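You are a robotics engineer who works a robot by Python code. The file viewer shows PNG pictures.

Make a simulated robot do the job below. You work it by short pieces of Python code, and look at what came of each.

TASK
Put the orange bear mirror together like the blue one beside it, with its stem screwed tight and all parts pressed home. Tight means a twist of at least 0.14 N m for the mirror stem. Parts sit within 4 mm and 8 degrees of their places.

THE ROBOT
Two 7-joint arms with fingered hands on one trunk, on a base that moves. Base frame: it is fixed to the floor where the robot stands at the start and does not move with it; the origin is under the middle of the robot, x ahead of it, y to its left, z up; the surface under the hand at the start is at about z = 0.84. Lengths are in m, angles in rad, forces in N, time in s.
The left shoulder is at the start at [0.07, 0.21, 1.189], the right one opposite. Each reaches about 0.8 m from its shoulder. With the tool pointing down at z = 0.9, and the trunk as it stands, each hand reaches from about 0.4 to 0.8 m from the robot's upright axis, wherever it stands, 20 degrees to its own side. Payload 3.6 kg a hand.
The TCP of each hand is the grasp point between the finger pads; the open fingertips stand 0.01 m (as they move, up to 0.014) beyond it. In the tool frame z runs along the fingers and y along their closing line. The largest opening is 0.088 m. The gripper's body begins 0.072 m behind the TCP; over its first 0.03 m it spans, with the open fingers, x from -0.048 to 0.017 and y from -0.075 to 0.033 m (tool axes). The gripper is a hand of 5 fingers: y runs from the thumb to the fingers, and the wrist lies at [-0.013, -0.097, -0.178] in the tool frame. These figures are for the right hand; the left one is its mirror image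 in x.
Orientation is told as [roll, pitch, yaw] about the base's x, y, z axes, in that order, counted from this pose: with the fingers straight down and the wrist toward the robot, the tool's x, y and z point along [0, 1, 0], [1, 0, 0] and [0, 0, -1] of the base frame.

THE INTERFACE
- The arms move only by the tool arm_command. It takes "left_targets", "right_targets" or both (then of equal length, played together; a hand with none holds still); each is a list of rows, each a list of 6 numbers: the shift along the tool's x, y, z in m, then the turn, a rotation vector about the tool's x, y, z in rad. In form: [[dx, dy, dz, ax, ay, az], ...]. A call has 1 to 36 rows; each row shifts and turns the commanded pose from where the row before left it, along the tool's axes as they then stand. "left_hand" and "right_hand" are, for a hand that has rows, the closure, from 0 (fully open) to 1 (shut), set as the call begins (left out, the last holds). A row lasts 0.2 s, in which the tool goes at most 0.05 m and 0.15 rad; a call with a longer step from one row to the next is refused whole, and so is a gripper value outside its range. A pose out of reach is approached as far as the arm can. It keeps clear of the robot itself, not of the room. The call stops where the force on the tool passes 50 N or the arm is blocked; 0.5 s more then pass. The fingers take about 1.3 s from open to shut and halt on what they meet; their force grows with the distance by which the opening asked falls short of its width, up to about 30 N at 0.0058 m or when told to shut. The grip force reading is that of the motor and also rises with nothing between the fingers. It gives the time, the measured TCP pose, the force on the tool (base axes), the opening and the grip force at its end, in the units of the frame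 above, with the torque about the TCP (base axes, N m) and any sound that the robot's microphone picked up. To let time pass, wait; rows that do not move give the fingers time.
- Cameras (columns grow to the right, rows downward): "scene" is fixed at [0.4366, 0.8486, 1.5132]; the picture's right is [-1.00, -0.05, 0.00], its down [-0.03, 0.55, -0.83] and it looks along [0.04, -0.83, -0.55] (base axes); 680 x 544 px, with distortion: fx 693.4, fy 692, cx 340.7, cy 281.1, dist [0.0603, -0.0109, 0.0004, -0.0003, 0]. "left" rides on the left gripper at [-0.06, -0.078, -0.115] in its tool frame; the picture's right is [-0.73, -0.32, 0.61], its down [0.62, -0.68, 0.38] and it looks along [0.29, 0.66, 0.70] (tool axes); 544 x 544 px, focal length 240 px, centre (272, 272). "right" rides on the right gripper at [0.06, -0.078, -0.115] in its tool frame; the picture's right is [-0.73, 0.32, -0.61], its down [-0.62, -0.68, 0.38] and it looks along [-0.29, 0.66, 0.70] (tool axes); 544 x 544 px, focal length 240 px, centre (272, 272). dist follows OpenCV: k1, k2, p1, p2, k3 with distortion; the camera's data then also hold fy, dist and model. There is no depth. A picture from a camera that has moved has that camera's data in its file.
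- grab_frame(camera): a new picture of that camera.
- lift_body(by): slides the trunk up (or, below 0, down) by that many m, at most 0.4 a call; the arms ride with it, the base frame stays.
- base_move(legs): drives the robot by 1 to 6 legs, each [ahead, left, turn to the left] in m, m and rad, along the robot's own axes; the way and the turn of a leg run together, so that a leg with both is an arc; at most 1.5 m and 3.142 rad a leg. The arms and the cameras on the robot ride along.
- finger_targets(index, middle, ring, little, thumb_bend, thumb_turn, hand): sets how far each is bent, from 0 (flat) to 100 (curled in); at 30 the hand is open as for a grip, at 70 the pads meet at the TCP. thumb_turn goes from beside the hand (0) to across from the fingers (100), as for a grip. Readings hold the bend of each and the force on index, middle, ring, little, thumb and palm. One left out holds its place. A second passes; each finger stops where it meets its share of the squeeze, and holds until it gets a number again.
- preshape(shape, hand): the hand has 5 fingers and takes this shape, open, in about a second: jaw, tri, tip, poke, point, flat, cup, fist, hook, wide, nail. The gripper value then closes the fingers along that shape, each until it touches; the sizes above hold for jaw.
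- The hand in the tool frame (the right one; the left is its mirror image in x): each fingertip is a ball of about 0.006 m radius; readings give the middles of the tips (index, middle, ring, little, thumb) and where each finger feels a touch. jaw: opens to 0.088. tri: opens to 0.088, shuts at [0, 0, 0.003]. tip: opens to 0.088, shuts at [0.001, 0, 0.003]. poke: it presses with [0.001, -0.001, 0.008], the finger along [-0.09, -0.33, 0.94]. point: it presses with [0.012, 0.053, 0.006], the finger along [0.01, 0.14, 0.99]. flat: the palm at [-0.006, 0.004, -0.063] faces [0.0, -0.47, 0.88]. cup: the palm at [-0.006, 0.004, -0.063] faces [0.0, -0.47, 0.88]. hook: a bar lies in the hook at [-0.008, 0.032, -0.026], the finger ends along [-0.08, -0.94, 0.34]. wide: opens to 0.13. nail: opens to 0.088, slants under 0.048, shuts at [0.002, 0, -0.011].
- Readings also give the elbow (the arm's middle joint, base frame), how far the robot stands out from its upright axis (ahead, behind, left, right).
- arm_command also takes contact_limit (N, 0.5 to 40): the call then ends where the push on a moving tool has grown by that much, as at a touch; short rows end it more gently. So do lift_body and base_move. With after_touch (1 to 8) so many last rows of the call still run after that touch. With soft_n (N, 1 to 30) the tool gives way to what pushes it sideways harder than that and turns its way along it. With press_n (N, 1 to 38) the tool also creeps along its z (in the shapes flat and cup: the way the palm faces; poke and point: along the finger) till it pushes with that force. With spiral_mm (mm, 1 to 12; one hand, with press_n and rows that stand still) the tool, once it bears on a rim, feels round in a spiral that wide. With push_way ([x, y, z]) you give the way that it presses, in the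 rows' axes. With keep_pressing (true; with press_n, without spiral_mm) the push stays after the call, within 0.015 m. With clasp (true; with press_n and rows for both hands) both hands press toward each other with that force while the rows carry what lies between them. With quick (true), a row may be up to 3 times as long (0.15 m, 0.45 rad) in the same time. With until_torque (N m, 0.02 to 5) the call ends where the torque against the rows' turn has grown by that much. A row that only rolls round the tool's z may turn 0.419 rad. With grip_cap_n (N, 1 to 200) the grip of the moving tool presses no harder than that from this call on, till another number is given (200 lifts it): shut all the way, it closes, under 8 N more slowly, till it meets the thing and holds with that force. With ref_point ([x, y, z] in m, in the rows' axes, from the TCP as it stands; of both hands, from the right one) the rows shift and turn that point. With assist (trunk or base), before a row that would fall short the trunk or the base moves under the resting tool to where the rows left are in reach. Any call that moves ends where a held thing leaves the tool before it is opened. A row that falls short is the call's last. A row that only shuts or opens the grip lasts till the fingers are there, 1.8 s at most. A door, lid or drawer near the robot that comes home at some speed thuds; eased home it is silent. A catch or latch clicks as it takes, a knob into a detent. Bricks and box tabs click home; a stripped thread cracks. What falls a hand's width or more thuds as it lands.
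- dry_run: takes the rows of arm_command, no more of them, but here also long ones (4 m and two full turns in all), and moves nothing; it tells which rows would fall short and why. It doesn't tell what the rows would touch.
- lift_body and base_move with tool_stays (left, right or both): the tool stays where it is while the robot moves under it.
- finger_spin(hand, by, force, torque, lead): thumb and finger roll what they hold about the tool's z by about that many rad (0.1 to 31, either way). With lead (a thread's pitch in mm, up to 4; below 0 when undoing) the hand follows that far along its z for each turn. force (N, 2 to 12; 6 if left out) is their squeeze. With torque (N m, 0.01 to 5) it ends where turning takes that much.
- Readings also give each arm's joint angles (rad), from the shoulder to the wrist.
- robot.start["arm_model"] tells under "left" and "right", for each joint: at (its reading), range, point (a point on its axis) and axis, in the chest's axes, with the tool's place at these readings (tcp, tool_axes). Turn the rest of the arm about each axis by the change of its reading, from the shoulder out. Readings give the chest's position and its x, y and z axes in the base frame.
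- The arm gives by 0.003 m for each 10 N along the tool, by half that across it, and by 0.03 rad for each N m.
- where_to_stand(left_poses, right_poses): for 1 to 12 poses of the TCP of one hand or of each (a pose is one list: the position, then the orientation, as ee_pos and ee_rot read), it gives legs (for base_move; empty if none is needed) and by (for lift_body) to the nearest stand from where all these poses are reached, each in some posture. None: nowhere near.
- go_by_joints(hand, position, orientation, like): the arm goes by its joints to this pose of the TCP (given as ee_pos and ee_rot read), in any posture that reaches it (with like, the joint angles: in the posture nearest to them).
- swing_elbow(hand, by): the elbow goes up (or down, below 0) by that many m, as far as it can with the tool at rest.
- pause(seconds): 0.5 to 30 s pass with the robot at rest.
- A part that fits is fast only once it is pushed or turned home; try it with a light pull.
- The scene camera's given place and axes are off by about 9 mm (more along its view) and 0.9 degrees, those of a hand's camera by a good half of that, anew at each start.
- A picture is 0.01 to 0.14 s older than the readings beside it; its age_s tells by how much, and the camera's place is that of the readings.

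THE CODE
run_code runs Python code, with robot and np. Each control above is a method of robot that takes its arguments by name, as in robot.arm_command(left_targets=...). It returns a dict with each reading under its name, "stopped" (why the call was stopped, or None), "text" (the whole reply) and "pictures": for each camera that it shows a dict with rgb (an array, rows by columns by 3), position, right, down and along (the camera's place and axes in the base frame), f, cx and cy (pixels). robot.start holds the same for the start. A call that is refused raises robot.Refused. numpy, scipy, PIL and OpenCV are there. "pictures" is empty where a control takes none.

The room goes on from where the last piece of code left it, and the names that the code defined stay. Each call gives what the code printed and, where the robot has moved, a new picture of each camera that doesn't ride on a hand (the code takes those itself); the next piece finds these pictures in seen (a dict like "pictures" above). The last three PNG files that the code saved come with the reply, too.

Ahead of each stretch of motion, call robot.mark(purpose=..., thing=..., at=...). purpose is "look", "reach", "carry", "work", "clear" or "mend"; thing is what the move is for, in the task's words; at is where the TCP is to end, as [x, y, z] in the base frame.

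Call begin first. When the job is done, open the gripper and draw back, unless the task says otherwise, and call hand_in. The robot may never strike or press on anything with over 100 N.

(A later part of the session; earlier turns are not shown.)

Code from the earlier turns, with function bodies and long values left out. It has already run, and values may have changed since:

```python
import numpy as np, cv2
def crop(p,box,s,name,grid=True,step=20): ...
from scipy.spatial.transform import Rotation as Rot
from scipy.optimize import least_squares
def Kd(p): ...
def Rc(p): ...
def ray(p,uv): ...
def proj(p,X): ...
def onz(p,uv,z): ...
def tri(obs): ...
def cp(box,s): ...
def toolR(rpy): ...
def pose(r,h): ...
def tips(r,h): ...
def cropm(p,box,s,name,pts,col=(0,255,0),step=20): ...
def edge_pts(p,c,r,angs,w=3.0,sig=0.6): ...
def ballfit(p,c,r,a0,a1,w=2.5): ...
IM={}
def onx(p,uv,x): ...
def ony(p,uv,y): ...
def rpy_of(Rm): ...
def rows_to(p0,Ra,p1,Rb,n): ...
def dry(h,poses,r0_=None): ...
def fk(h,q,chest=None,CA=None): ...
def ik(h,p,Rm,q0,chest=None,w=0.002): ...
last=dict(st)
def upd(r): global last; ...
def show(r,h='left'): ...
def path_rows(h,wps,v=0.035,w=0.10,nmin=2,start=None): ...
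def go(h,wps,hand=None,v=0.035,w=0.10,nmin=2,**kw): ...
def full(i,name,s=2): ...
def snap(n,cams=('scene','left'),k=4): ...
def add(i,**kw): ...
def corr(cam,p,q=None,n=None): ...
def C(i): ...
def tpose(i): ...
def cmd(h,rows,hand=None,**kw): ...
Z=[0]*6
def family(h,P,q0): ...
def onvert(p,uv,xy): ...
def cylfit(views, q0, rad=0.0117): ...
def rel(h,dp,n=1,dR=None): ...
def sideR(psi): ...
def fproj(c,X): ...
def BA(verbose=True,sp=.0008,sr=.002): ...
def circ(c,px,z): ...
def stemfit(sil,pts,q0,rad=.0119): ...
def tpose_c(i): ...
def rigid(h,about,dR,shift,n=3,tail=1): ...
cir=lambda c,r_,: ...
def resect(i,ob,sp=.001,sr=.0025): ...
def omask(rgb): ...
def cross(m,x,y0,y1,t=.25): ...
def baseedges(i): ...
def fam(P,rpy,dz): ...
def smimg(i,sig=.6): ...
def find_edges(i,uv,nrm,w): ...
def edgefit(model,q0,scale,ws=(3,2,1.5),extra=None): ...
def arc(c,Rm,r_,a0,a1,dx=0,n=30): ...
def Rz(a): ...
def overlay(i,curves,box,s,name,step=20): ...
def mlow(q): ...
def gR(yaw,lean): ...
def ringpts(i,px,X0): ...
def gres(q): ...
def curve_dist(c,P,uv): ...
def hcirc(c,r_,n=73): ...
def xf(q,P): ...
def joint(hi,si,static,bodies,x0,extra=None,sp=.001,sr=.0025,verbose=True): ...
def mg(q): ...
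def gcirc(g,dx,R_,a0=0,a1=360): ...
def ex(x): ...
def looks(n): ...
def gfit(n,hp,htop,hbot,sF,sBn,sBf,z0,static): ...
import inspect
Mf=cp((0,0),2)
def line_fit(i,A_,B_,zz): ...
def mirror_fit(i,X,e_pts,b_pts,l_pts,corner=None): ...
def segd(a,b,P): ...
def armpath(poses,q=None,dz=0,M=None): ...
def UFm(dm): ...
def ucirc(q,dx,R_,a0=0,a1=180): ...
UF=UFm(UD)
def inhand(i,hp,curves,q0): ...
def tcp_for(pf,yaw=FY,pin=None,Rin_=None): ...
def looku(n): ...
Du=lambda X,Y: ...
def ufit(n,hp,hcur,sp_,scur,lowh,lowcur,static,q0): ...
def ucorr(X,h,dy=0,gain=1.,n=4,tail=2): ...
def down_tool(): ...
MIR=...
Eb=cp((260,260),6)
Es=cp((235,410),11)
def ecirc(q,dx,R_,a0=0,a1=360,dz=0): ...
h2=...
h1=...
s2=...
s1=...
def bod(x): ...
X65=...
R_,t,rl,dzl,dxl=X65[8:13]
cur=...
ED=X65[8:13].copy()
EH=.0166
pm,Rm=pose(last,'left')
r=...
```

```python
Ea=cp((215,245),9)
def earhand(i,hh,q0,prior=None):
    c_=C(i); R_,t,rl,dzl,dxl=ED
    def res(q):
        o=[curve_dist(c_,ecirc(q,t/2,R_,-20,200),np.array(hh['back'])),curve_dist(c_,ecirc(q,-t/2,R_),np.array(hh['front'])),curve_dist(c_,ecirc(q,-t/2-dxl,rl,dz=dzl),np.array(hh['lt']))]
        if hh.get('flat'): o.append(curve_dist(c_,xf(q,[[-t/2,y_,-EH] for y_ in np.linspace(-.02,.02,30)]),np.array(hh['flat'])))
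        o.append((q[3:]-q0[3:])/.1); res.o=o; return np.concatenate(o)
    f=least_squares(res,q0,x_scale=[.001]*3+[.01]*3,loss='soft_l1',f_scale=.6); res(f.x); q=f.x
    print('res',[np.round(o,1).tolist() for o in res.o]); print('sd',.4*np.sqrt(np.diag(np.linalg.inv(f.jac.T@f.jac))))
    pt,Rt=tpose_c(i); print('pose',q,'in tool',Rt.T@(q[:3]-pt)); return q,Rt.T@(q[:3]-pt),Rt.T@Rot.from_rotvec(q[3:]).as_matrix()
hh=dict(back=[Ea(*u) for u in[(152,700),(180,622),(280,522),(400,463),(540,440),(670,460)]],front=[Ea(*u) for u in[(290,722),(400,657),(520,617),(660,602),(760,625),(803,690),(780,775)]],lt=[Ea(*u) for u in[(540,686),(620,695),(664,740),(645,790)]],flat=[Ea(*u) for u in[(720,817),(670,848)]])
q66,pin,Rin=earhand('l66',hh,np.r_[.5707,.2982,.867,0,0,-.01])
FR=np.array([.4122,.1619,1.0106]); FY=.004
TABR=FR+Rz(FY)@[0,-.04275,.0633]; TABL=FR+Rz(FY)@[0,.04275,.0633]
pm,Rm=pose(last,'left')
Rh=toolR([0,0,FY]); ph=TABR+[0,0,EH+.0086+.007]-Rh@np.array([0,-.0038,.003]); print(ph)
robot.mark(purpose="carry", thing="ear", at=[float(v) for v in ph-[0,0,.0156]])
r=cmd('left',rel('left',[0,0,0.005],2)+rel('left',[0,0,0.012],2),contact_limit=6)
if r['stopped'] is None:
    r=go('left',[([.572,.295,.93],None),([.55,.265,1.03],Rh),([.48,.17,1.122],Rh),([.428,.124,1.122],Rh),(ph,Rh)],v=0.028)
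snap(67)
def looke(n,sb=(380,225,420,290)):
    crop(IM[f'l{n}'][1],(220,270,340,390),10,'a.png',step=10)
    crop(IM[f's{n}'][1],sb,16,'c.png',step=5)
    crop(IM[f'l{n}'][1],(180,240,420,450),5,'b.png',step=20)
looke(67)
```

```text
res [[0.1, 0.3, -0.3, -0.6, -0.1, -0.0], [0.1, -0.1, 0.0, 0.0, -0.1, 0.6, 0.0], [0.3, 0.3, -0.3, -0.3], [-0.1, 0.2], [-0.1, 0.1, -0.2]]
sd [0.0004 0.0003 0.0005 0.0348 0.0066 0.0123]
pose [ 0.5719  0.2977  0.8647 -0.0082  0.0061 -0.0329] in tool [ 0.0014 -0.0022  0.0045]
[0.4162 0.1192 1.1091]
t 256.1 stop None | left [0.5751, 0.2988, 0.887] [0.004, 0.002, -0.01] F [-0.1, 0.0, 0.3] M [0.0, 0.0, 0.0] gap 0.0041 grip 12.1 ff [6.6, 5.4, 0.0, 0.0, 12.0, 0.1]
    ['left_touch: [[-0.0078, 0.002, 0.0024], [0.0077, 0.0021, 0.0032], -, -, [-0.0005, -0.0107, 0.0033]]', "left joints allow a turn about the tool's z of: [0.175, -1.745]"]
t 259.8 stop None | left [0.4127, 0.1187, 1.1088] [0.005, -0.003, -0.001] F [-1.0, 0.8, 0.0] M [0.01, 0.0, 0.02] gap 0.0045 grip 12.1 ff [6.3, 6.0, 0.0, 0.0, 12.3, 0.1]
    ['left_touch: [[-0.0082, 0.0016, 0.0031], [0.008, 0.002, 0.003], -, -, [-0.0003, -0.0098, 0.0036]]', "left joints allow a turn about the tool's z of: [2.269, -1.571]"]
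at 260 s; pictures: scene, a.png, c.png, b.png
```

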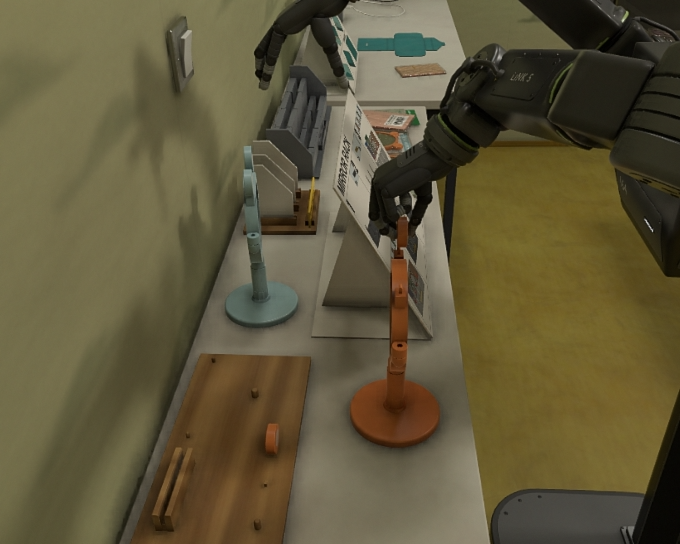

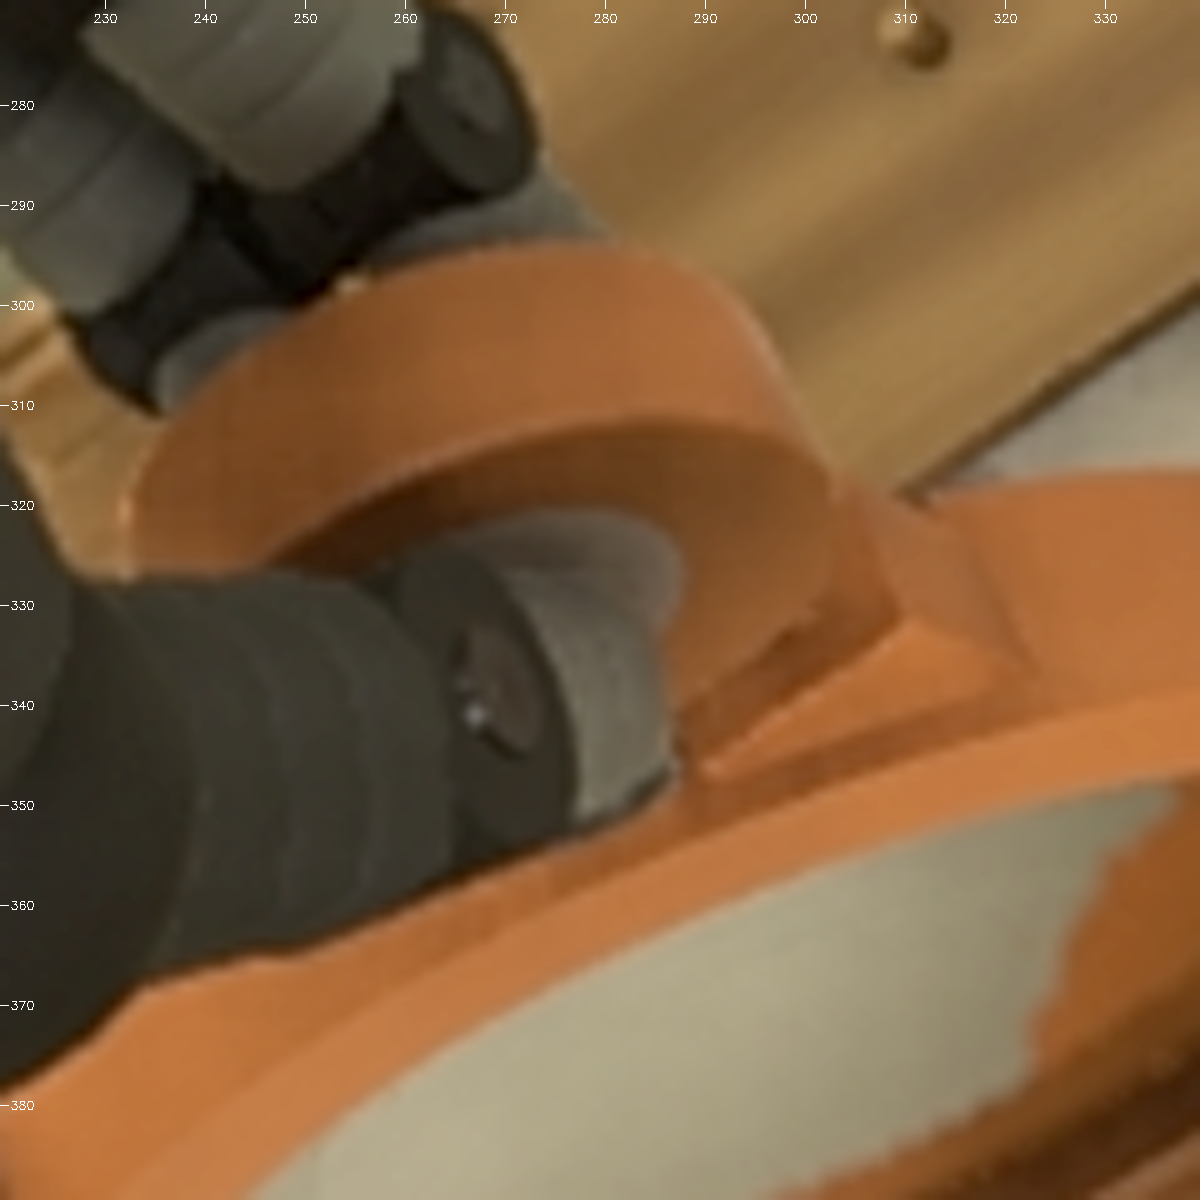

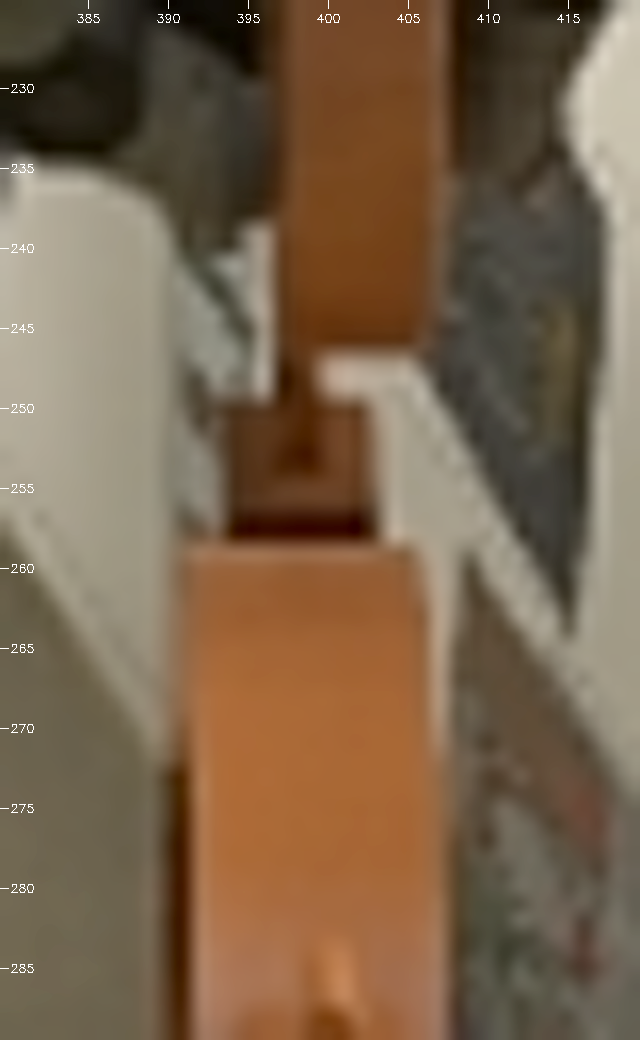

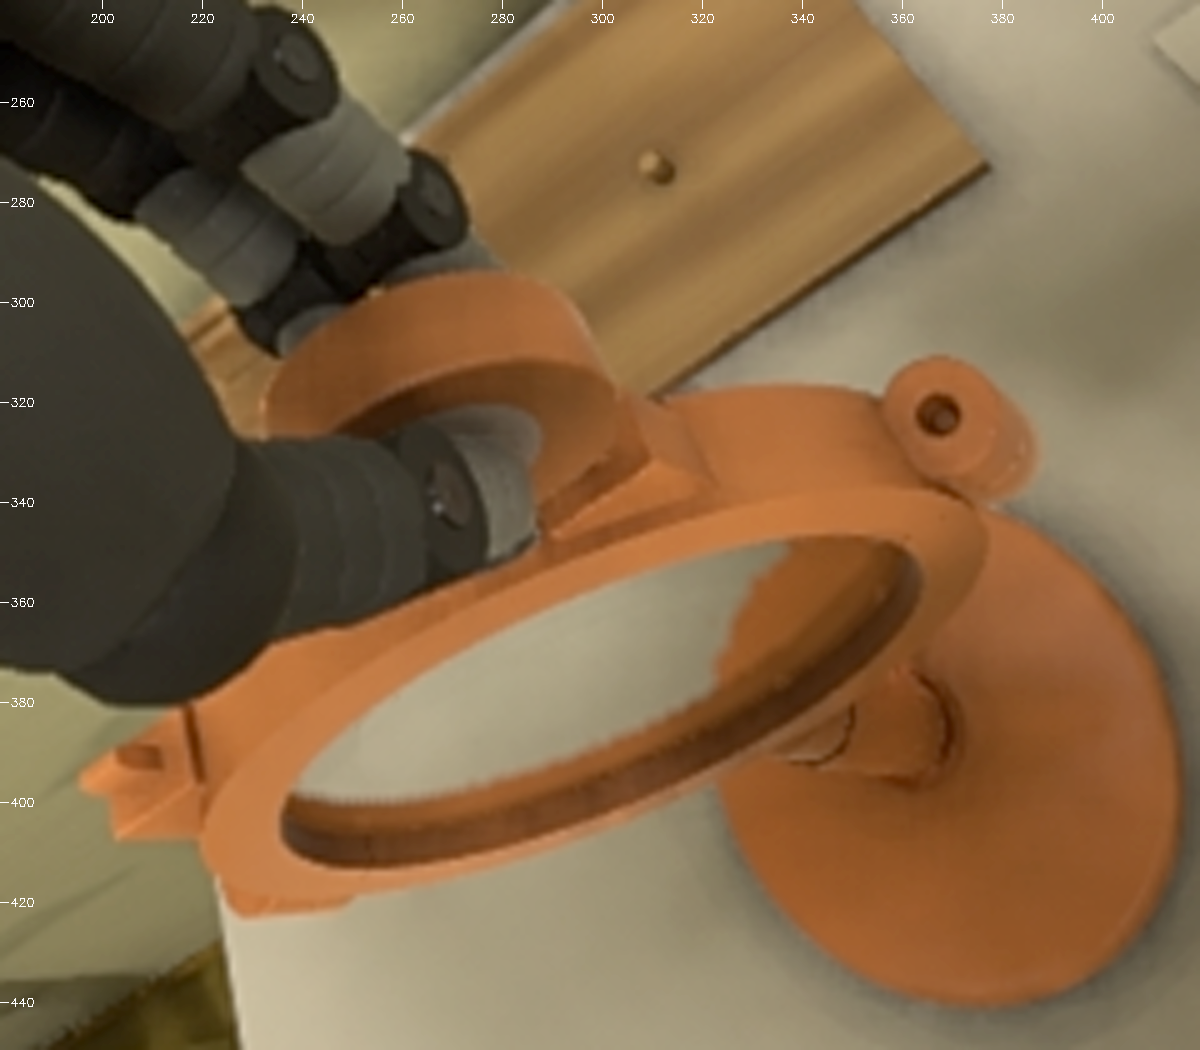

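```python
crop(IM['s67'][1],(382,205,418,268),16,'c.png',step=5)
crop(IM['s67'][1],(382,270,418,365),12,'b.png',step=5);None
```

```text
at 260 s; pictures: c.png, b.png
```

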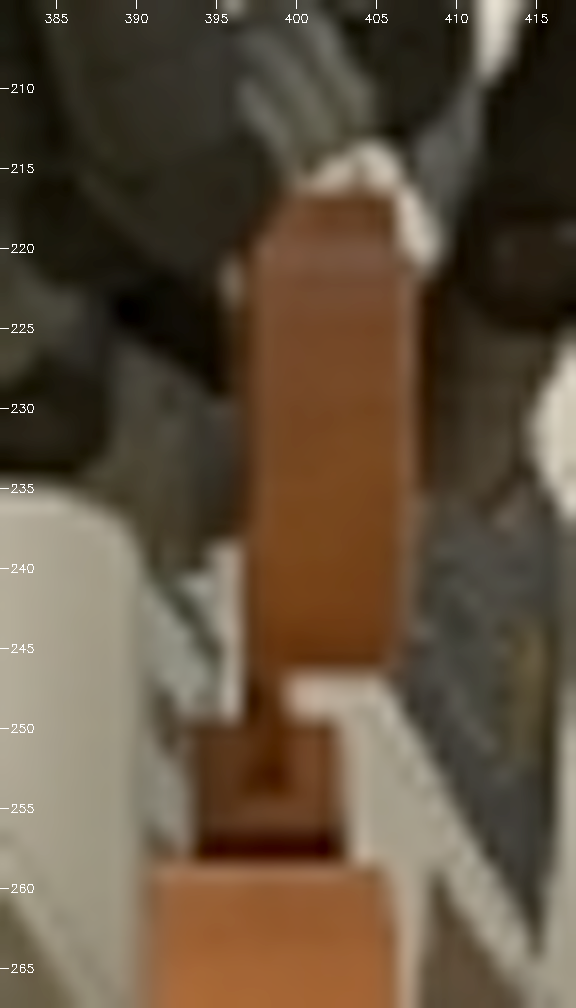

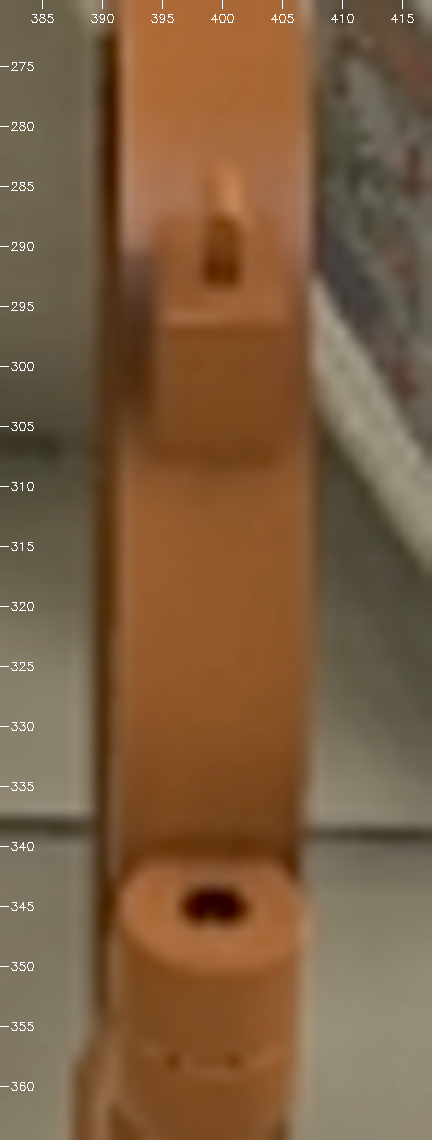

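```python
Ga=cp((220,270),10); Gb=cp((180,240),5); Gc=cp((382,205),16); Gd=cp((382,270),12)
MIRS=dict(holeL=Gd(214,905),bLoB=Gd(155,322),bLoF=Gd(283,322),bLbB=Gd(152,462),bLbF=Gd(280,462),bRoB=Gc(193,722),bRoF=Gc(338,722),bRiB=Gc(193,832),bRiF=Gc(343,832))
def efit(n,hh,ss,mh,mcur,static,q0,side=-1,MS=None):
    R_,t,rl,dzl,dxl=ED; cs=C(f's{n}'); MS=MIRS if MS is None else MS
    def bod(x):
        qm=np.r_[x[:3],0,x[4],x[3]]; q=x[5:11]
        o=[('h','p',xf(qm,UF[k]),uv,1) for k,uv in mh.items()]+[('s','p',xf(qm,UF[k]),uv,1) for k,uv in MS.items()]
        o+=[('h','c',ucirc(qm,dx,r_,0,360),px,1) for dx,r_,px in mcur]
        o+=[('h','c',ecirc(q,t/2,R_,-20,200),hh['back'],1),('h','c',ecirc(q,-t/2,R_),hh['front'],1),('h','c',ecirc(q,-t/2-dxl,rl,dz=dzl),hh['lt'],1)]
        if hh.get('flat'): o+=[('h','c',xf(q,[[-t/2,y_,-EH] for y_ in np.linspace(-.02,.02,30)]),hh['flat'],1)]
        o+=[('s','c',ecirc(q,t/2,R_,-70,130),ss['back'],1),('s','c',ecirc(q,-t/2,R_,-70,130),ss['front'],1)]
        P=ecirc(q,0,R_); uv=fproj(cs,P)
        if ss.get('top'): o+=[('s','p',P[np.argmin(uv[:,1])],ss['top'],1)]
        if ss.get('bot'): o+=[('s','p',P[np.argmax(uv[:,1])],ss['bot'],1)]
        return o
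    x=joint(f'l{n}',f's{n}',static,bod,np.r_[FR,FY,0,q0],extra=lambda x:[(x[2]-FR[2])/.0004,(x[1]-FR[1])/.0004,(x[0]-FR[0])/.0003,(x[3]-FY)/.003,x[4]/.01,(x[8]-q0[3])/.02])
    q=x[5:11]; qm=np.r_[x[:3],0,x[4],x[3]]; tab=xf(qm,[0,side*.04275,.0633])
    print('mirror',x[:5],'ear',q,'rot deg',np.degrees(q[3:]-qm[3:])); off=xf(q,[0,0,-EH])-tab; print('foot - block top',off,'centre',q[:3]-tab)
    return x,off
hh=dict(back=[Ga(*u) for u in[(122,520),(150,440),(260,338),(400,272),(560,240),(680,262)]],front=[Ga(*u) for u in[(270,560),(380,483),(520,432),(660,418),(770,437),(830,490),(825,570)]],lt=[Ga(*u) for u in[(480,525),(570,507),(650,522),(684,570),(672,620)]],flat=[Ga(*u) for u in[(700,695),(770,638)]])
ss=dict(back=[Gc(243,330),Gc(243,450),Gc(243,580)],front=[Gc(415,300),Gc(420,420),Gc(413,560)],top=Gc(335,192),bot=Gc(320,670))
mh=dict(holeR=Gb(938,414),bRoF=Ga(903,620),bRiF=Ga(700,770),bRbF=Ga(1035,675),bLoF=Gb(115,836),bLiF=Gb(200,783))
mcur=[(-.0089,.0575,[Gb(*u) for u in[(282,820),(330,740),(450,660),(600,592),(760,545),(860,535),(922,580),(880,660),(750,750),(560,835),(400,868),(310,862)]]),(-.0089,.0695,[Gb(*u) for u in[(203,835),(260,735),(700,517),(850,487),(960,500),(988,550),(940,640),(400,890),(280,895)]])]
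X67,off=efit(67,hh,ss,mh,mcur,{'boardFR':Gb(988,162)},np.r_[.408,.119,1.105,0,0,0])
```

```text
cam [ 0.0017  0.0015 -0.0008 -0.0009 -0.007   0.0003] 
res [[-0.5, -0.1], [0.1, 0.6], [0.5, 0.1], [0.1, -0.4], [-0.1, 0.1], [0.6, -0.2], [-1.3, -0.1], [-0.1, 0.5], [0.3, -0.1], [-0.2, -0.0], [0.3, 0.0], [-0.4, 0.2], [-0.2, -0.3], [-0.1, -0.3], [0.0, -0.1], [-0.0, -0.1], [0.2, -0.5, 0.4, 0.8, 0.5, -0.3, 0.3, -0.4, 0.1, -0.2, 0.2, -0.2], [-0.1, -1.4, 0.1, -0.4, -0.6, 0.1, -0.9, 0.2, 0.4], [1.0, 0.1, 0.0, 0.1, -0.1, 0.2], [0.1, -0.6, -0.4, 0.3, 0.4, 0.5, 0.8], [0.2, -0.2, -0.3, -0.3, -0.4], [-0.1, 0.4], [-0.8, -0.8, -0.5], [0.3, 0.6, 0.4], [-0.7, -0.2], [-0.2, 1.3], [0.3, 0.2, -0.2, 0.0, 0.1, 0.1]]
sd [0.0002 0.0003 0.0003 0.0018 0.0027 0.0002 0.0004 0.0004 0.0192 0.0071 0.0116]
mirror [0.4121 0.1621 1.0109 0.0042 0.0031] ear [ 0.4091  0.12    1.1045  0.0028 -0.0087  0.0162] rot deg [ 0.1595 -0.6723  0.6879]
foot - block top [-0.0032  0.0007  0.0137] centre [-0.0033  0.0007  0.0303]
at 260 s; pictures: none, as the robot has not moved
```

```python
src=inspect.getsource(efit).replace("ecirc(q,t/2,R_,-70,130),ss['back']","ecirc(q,t/2,R_,110,310),ss['back']")
exec(src)
X67,off=efit(67,hh,ss,mh,mcur,{'boardFR':Gb(988,162)},np.r_[.408,.119,1.105,0,0,0])
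r=cmd('left',rel('left',[-off[0]-.0003,-off[1],-.003],4)+[Z,Z],contact_limit=3)
snap(68)
def looke(n,sb=(382,205,418,268)):
    crop(IM[f'l{n}'][1],(220,270,340,390),10,'a.png',step=10)
    crop(IM[f's{n}'][1],sb,16,'c.png',step=5)
    crop(IM[f'l{n}'][1],(180,240,420,450),5,'b.png',step=20)
looke(68)
```

```text
cam [ 0.0018  0.0017 -0.0009 -0.0003 -0.0074  0.0005] 
res [[-0.5, -0.1], [0.1, 0.5], [0.5, 0.1], [0.1, -0.5], [-0.1, 0.1], [0.6, -0.2], [-1.3, -0.2], [-0.1, 0.6], [0.3, -0.1], [-0.2, -0.0], [0.3, 0.1], [-0.3, 0.2], [-0.1, -0.3], [-0.0, -0.3], [0.1, -0.1], [0.0, -0.0], [0.2, -0.5, 0.4, 0.9, 0.5, -0.3, 0.3, -0.4, 0.1, -0.2, 0.2, -0.2], [-0.1, -1.4, 0.2, -0.4, -0.6, 0.1, -0.9, 0.2, 0.4], [1.2, 0.2, 0.0, 0.1, -0.1, 0.2], [0.0, -0.6, -0.4, 0.3, 0.5, 0.6, 0.9], [0.2, -0.2, -0.3, -0.3, -0.3], [0.0, 0.5], [-0.1, -0.3, -0.3], [-0.1, 0.2, -0.0], [-0.3, -0.5], [0.1, 1.0], [0.2, 0.2, -0.2, -0.0, 0.1, 0.1]]
sd [0.0002 0.0003 0.0003 0.0018 0.0027 0.0002 0.0004 0.0004 0.0193 0.0068 0.0099]
mirror [0.412  0.1621 1.0108 0.0039 0.0025] ear [ 0.4087  0.1199  1.1048  0.0034 -0.0102  0.0209] rot deg [ 0.1939 -0.7298  0.9771]
foot - block top [-0.0035  0.0006  0.0141] centre [-0.0036  0.0006  0.0307]
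t 261.2 stop None | left [0.4159, 0.1189, 1.1061] [0.005, -0.001, -0.001] F [0.2, 0.2, -0.6] M [-0.01, -0.01, 0.02] gap 0.0045 grip 11.8 ff [6.2, 6.0, 0.1, 0.1, 12.3, 0.1]
    ['left_mean force: [-0.33, 0.34, 0.64]', 'left_touch: [[-0.0076, 0.0025, 0.003], [0.0078, 0.002, 0.0033], -, -, [-0.0001, -0.0101, 0.0029]]', 'right_mean force: [0.06, -0.09, -0.28]', "left joints allow a turn about the tool's z of: [2.269, -1.571]"]
at 261 s; pictures: scene, a.png, c.png, b.png
```

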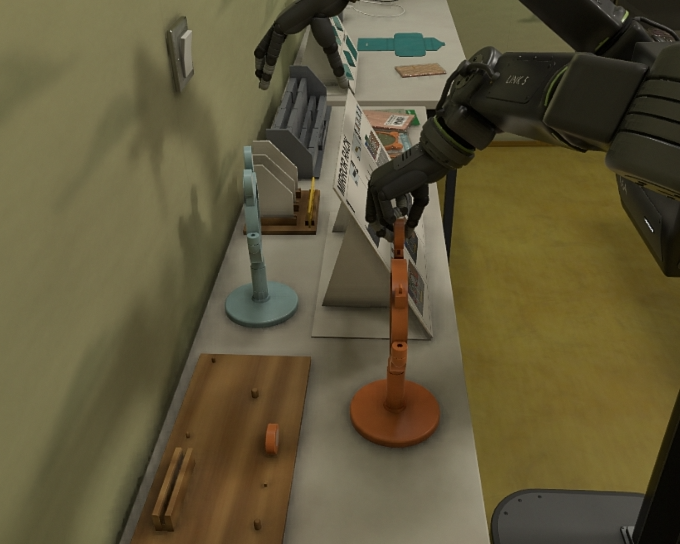

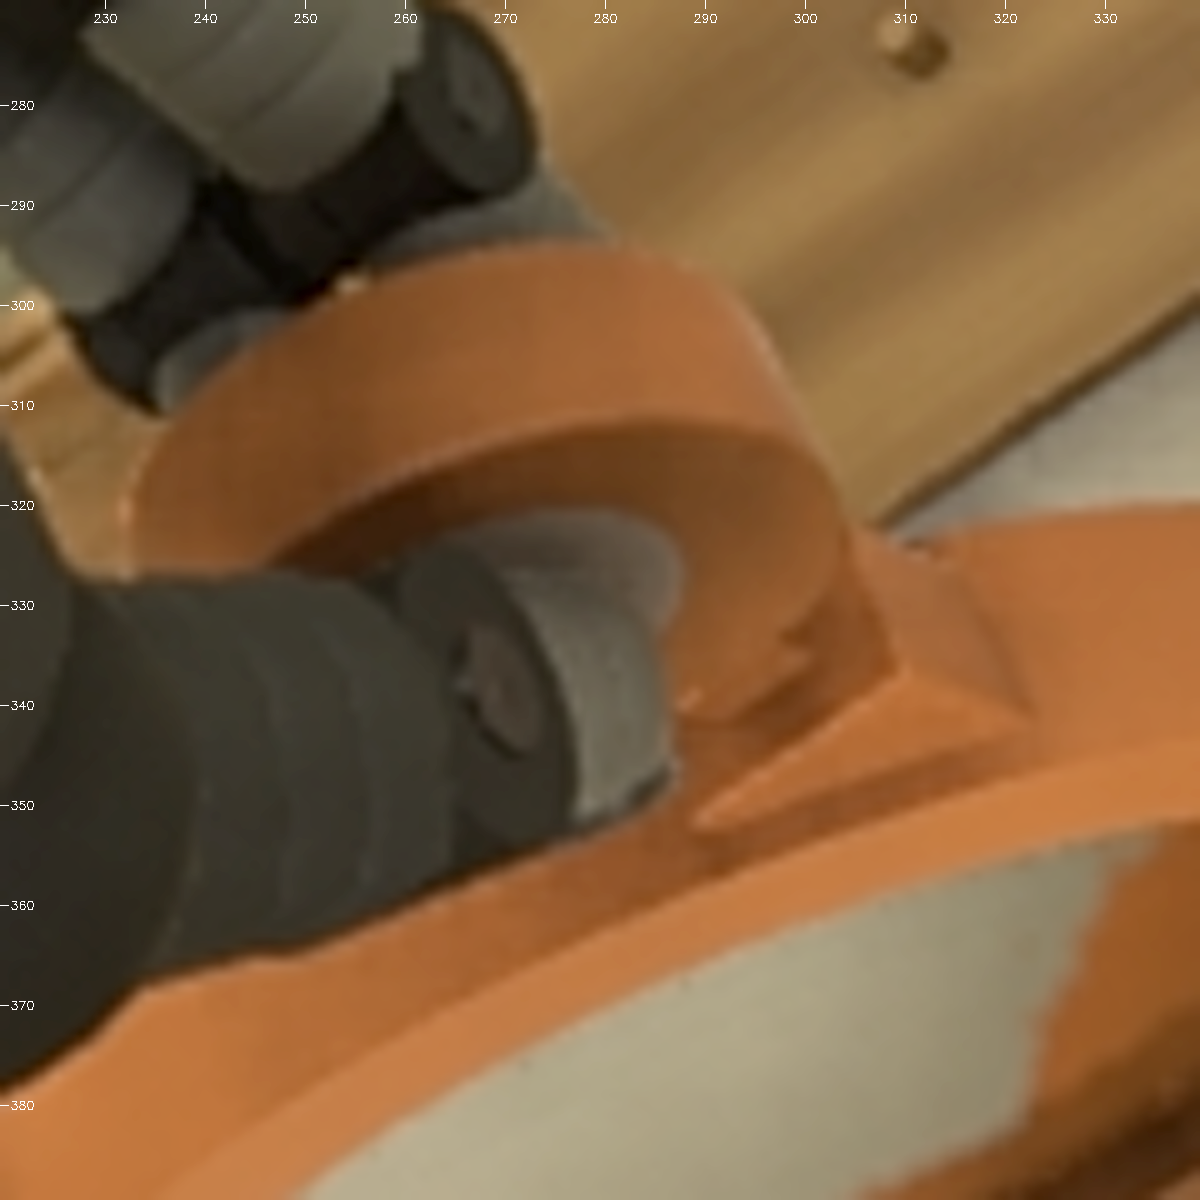

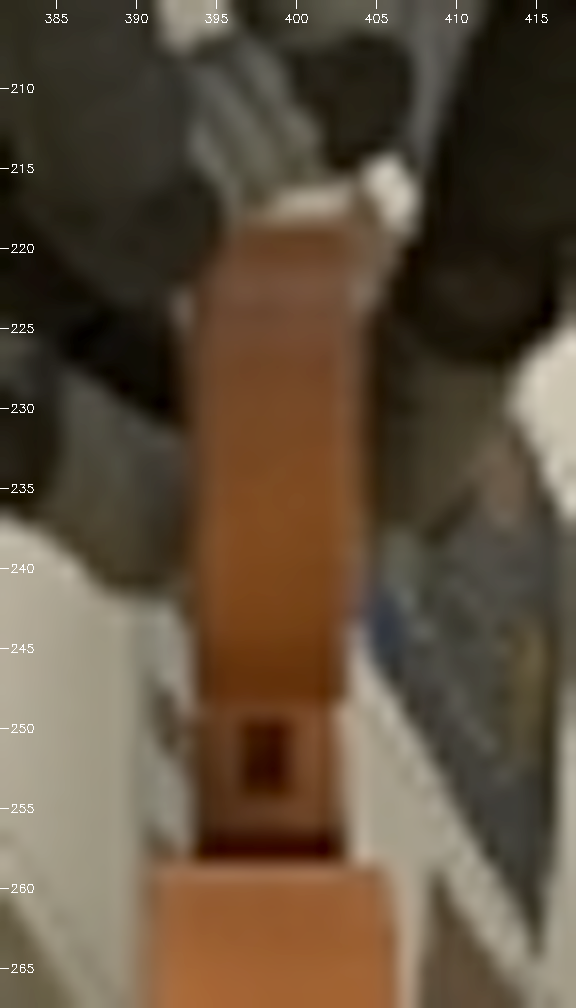

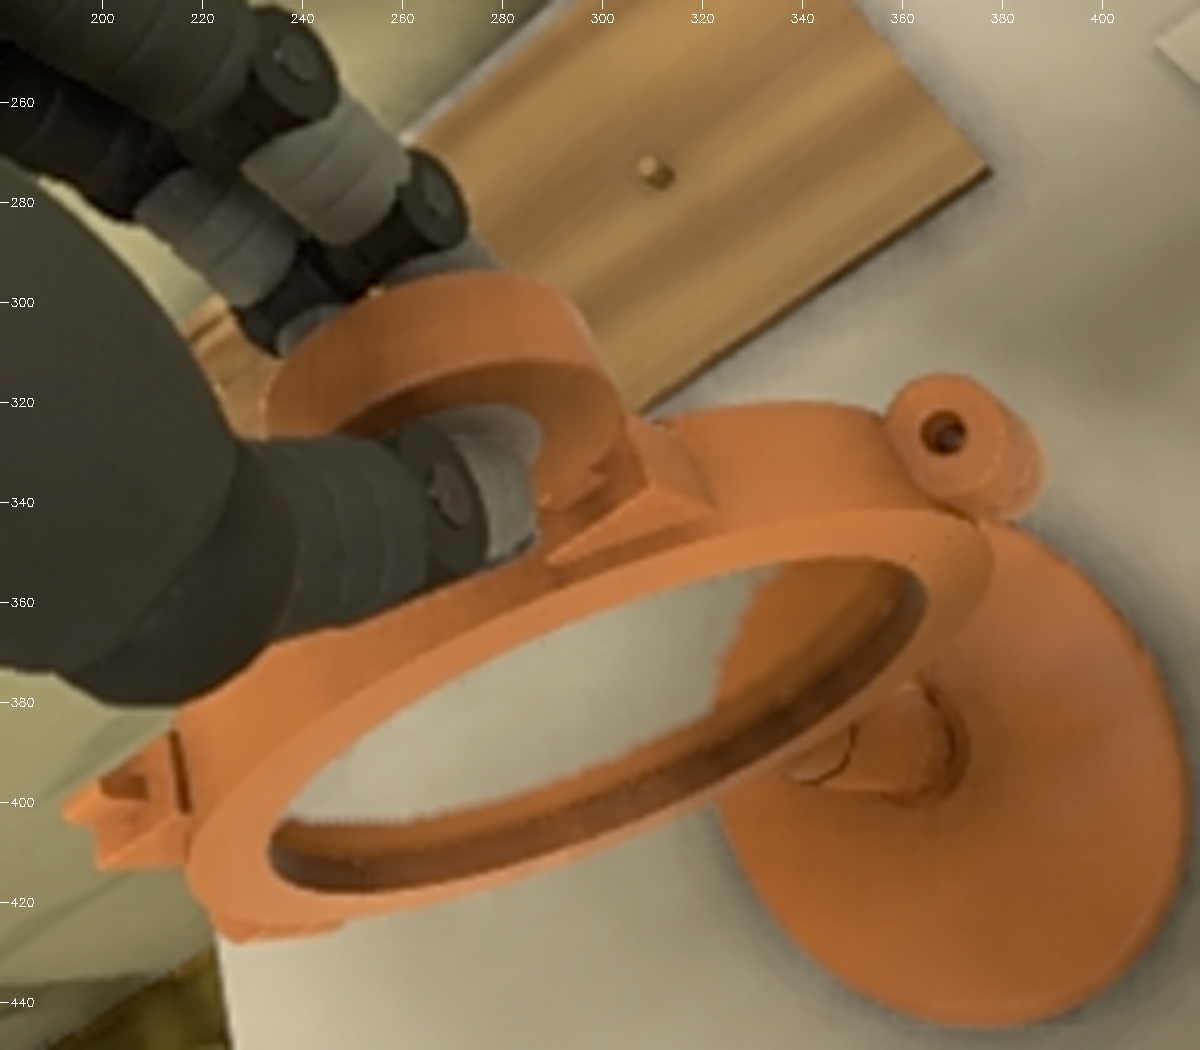

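```python
ss=dict(back=[Gc(192,350),Gc(192,470),Gc(193,620)],front=[Gc(366,330),Gc(368,450),Gc(360,590)],top=Gc(290,226),bot=Gc(272,705))
mh=dict(holeR=Gb(943,432),bRoF=Ga(900,668),bRiF=Ga(690,825),bRbF=Ga(1033,715),bLoF=Gb(100,867),bLiF=Gb(187,815))
mcur=[(-.0089,.0575,[Gb(*u) for u in[(269,848),(320,765),(450,682),(600,612),(760,566),(860,555),(928,600),(885,682),(750,777),(560,860),(400,892),(300,890)]]),(-.0089,.0695,[Gb(*u) for u in[(188,865),(700,540),(850,510),(965,520),(994,570),(945,662),(400,916),(270,922)]])]
X68,off=efit(68,hh,ss,mh,mcur,{'boardFR':Gb(990,166)},np.r_[.412,.119,1.102,0,0,0])
if np.abs(off[:2]).max()<.0009:
    r=cmd('left',rel('left',[-off[0],-off[1],-.002],2)+rel('left',[0,0,-(off[2]+.0005)],8)+[Z,Z],contact_limit=5)
    snap(69); looke(69)
```

```text
cam [ 0.0012  0.0005 -0.0008  0.0021 -0.0072  0.002 ] 
res [[-0.4, 0.1], [0.3, 0.5], [0.2, -0.2], [-0.1, -1.1], [0.0, 0.5], [0.3, -0.2], [-1.7, -0.5], [0.1, 0.6], [0.3, -0.1], [-0.2, -0.0], [0.4, 0.1], [-0.3, 0.2], [-0.2, -0.3], [-0.1, -0.3], [0.0, -0.0], [-0.0, -0.0], [-0.2, -0.9, 0.3, 0.2, 0.1, -0.6, 0.3, -0.6, -0.6, -0.5, 0.6, -0.2], [-0.3, 0.1, -0.1, -0.5, 0.4, -1.0, 0.1, 0.7], [1.3, 0.2, 0.0, 0.2, -0.1, 0.2], [-0.1, -0.7, -0.4, 0.3, 0.5, 0.6, 0.8], [0.1, -0.3, -0.3, -0.3, -0.3], [0.1, 0.5], [-0.1, -0.3, -0.3], [0.0, 0.1, -0.1], [-0.7, -0.5], [-0.0, 0.8], [0.2, 0.2, -0.5, 0.1, 0.3, 0.1]]
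sd [0.0002 0.0003 0.0002 0.0017 0.0028 0.0002 0.0003 0.0004 0.0193 0.007  0.0098]
mirror [0.4118 0.1621 1.0108 0.0046 0.0067] ear [ 0.4125  0.1195  1.1017  0.004  -0.0121  0.0246] rot deg [ 0.2295 -1.0735  1.1503]
foot - block top [0.0002 0.0002 0.011 ] centre [0.     0.0002 0.0276]
t 264.0 stop stopped in row 12 (left hand): the force on the tool changed by as much as was asked; the commanded pose now lies on the row's line, as far along as the tool got | left [0.4154, 0.1191, 1.0954] [0.005, -0.001, -0.001] F [-0.1, -0.3, 1.6] M [0.0, -0.05, 0.01] gap 0.0053 grip 12.2 ff [6.2, 6.8, 0.0, 0.0, 13.0, 0.0]
    ['left_mean force: [-0.4, -0.02, 6.21]', 'left_touch: [[-0.0075, 0.0009, 0.003], [0.0071, 0.0023, 0.0023], -, -, [-0.0002, -0.0096, 0.0019]]', 'right_mean force: [0.66, -0.4, 0.11]', "left joints allow a turn about the tool's z of: [2.443, -1.571]", 'heard: snap', "stopped in row 12 (left hand): the force on the tool changed by as much as was asked; the commanded pose now lies on the row's line, as far along as the tool got"]
at 264 s; pictures: scene, a.png, c.png, b.png
```

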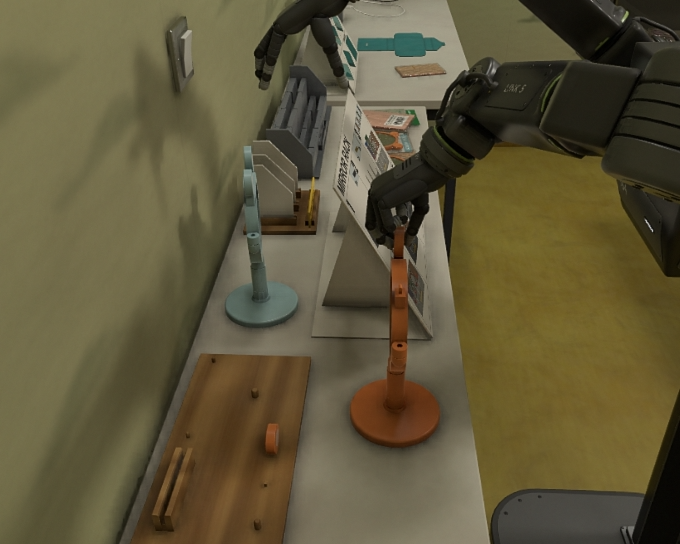

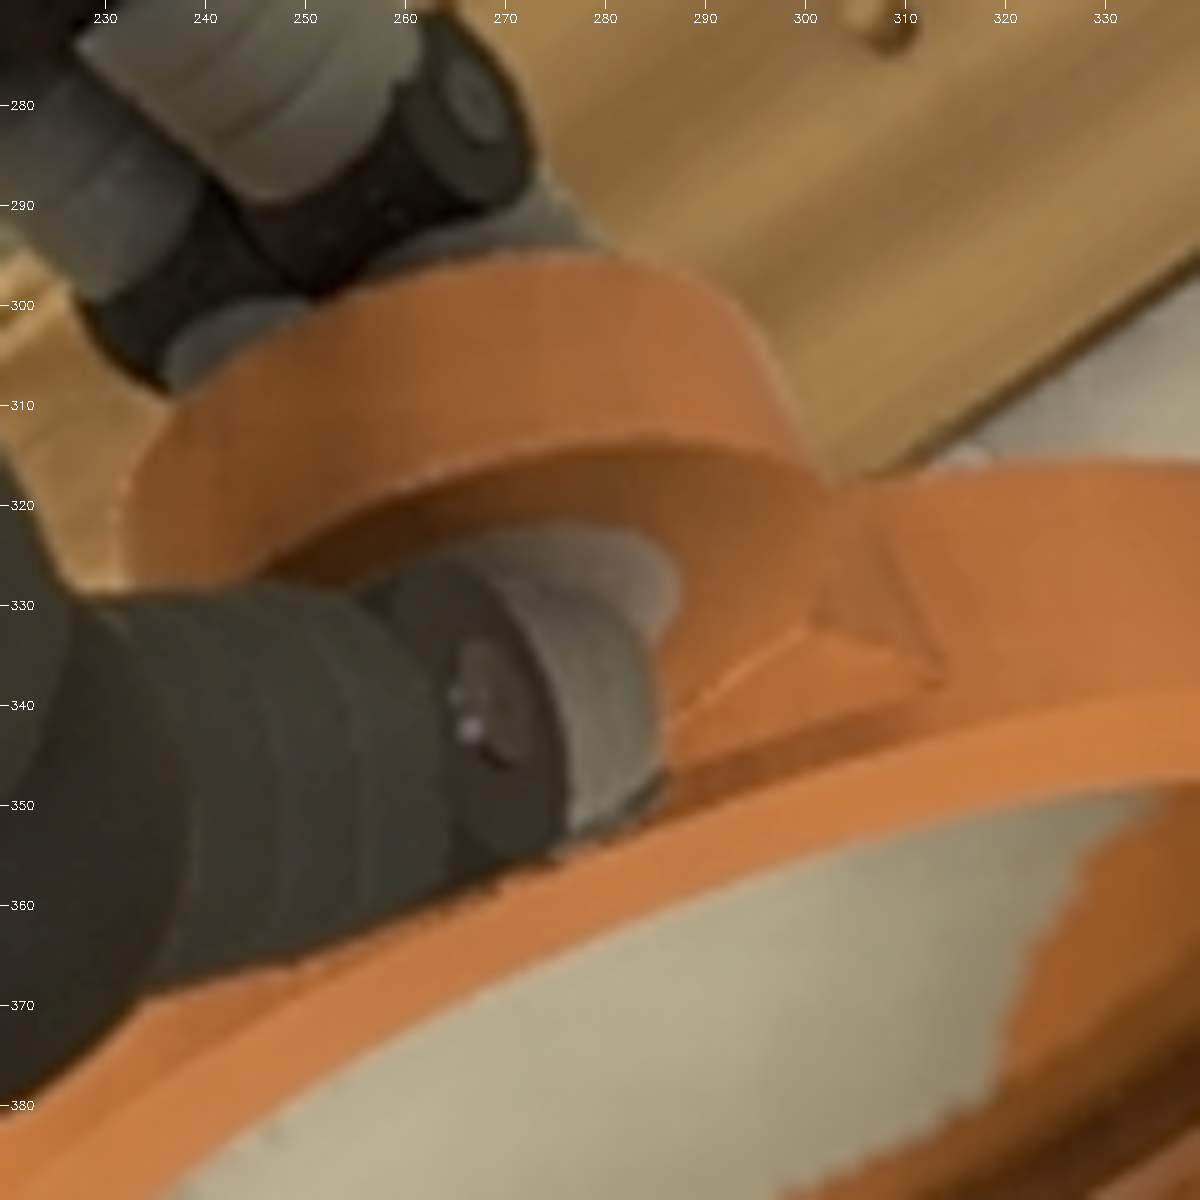

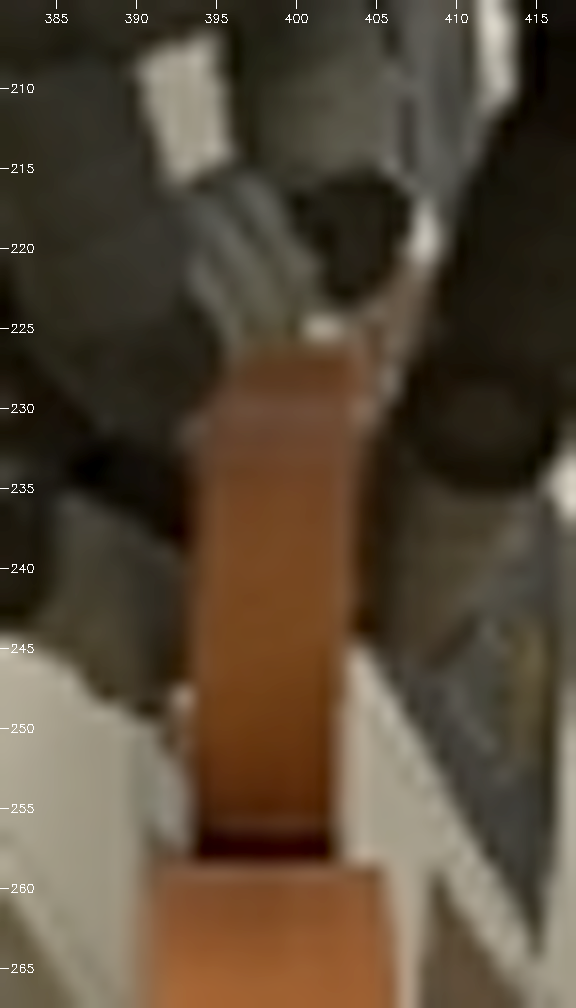

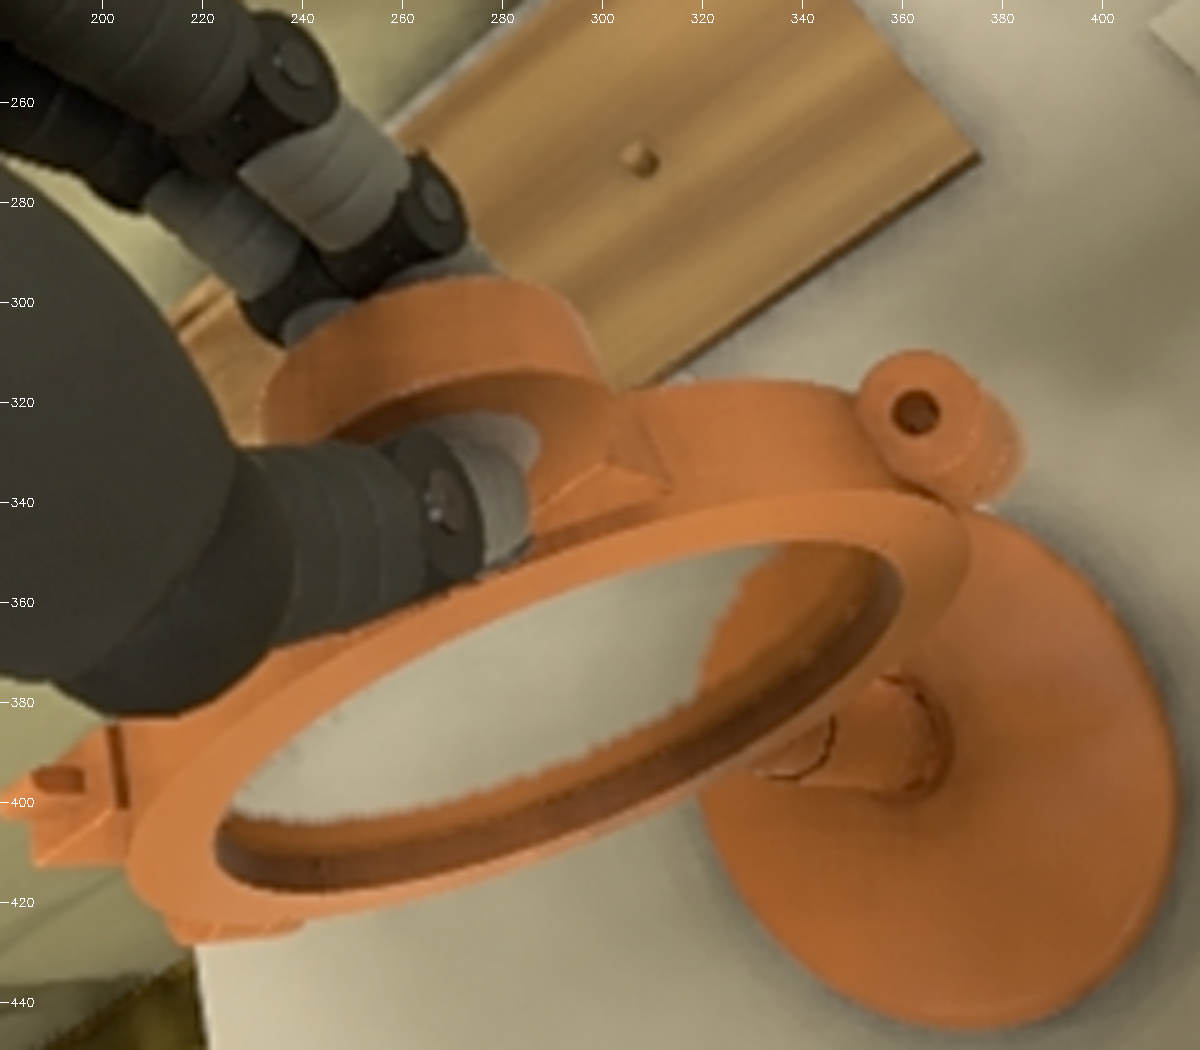

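```python
EARR=np.stack([np.full(30,.412),.119+.019*np.cos(np.linspace(0,6.28,30)),1.0905+.019*np.sin(np.linspace(0,6.28,30))],1)
Re_=toolR([-.35,0,-.014])
E1=[[.417,.121,1.132,0,0,0],[.47,.16,1.13,-.1,0,0],[.545,.228,1.03,-.28,0,-.01],[.568,.240,.918,-.35,0,-.014],[.570,.239,.871,-.35,0,-.014]]
armpath(E1,M=np.vstack([MIR,EARR])); dr=dry('left',E1,last); print(dr['text'].split('\n')[0])
if dr['text'].startswith('every row'):
    robot.mark(purpose="clear", thing="ear", at=[0.416,0.12,1.13])
    r=cmd('left',[Z]*3+rel('left',[0,0,0.012],2),hand=0.62)
    robot.mark(purpose="reach", thing="ear", at=[0.570,0.239,0.871])
    r=go('left',[(e[:3],toolR(e[3:])) for e in E1[:4]],v=0.03)
    print(r['left_elbow'],r['left_fingertips'])
    snap(70)
    crop(IM['l70'][1],(0,0,544,544),2,'a.png',step=40)
    crop(IM['l70'][1],(230,260,360,390),9,'b.png',step=10)
```

```text
[0.417 0.121 1.132 0.    0.    0.   ] err 0.0 q [ 2.37  0.76 -2.02  2.22  1.45 -1.23  1.45] elbow [0.212 0.402 1.353] wrist [0.32  0.134 1.31 ] fore 0.221 hand 0.023
[ 0.47  0.16  1.13 -0.1   0.    0.  ] err 0.0 q [ 2.3   0.88 -2.05  2.06  1.45 -1.11  1.25] elbow [0.205 0.429 1.323] wrist [0.373 0.19  1.306] fore 0.211 hand 0.069
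[ 0.545  0.228  1.03  -0.28   0.    -0.01 ] err 0.0 q [ 2.01  0.99 -2.13  1.78  1.43 -0.71  0.97] elbow [0.213 0.453 1.256] wrist [0.449 0.29  1.197] fore 0.147 hand 0.102
[ 0.568  0.24   0.918 -0.35   0.    -0.014] err 0.0 q [ 1.74  0.92 -2.16  1.58  1.4  -0.41  0.92] elbow [0.24  0.44  1.207] wrist [0.472 0.314 1.081] fore 0.103 hand 0.091
[ 0.57   0.239  0.871 -0.35   0.    -0.014] err 0.0 q [ 1.62  0.87 -2.16  1.5   1.32 -0.32  0.98] elbow [0.252 0.43  1.184] wrist [0.474 0.313 1.034] fore 0.085 hand 0.085
every row is in reach
t 266.7 stop None | left [0.4154, 0.117, 1.1058] [0.005, -0.003, -0.001] F [0.5, -0.4, 0.2] M [-0.03, -0.01, 0.01] gap 0.0318 grip 0.1 ff [0.0, 0.0, 0.0, 0.0, 0.1, 0.1]
    ["left joints allow a turn about the tool's z of: [2.269, -1.571]"]
t 270.2 stop None | left [0.57, 0.2417, 0.9173] [-0.348, -0.005, -0.016] F [0.5, 0.5, -0.7] M [-0.03, -0.04, 0.02] gap 0.0318 grip 0.0 ff [0.1, 0.0, 0.1, 0.0, 0.1, 0.0]
    ["left joints allow a turn about the tool's z of: [0.0, -1.92]"]
[0.241, 0.439, 1.2093] [[-0.007, 0.0227, 0.0034], [0.0075, 0.0223, 0.0029], [0.0207, -0.0058, -0.046], [0.0297, -0.0071, -0.0521], [-0.0001, -0.0232, 0.0027]]
at 270 s; pictures: scene, a.png, b.png
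```

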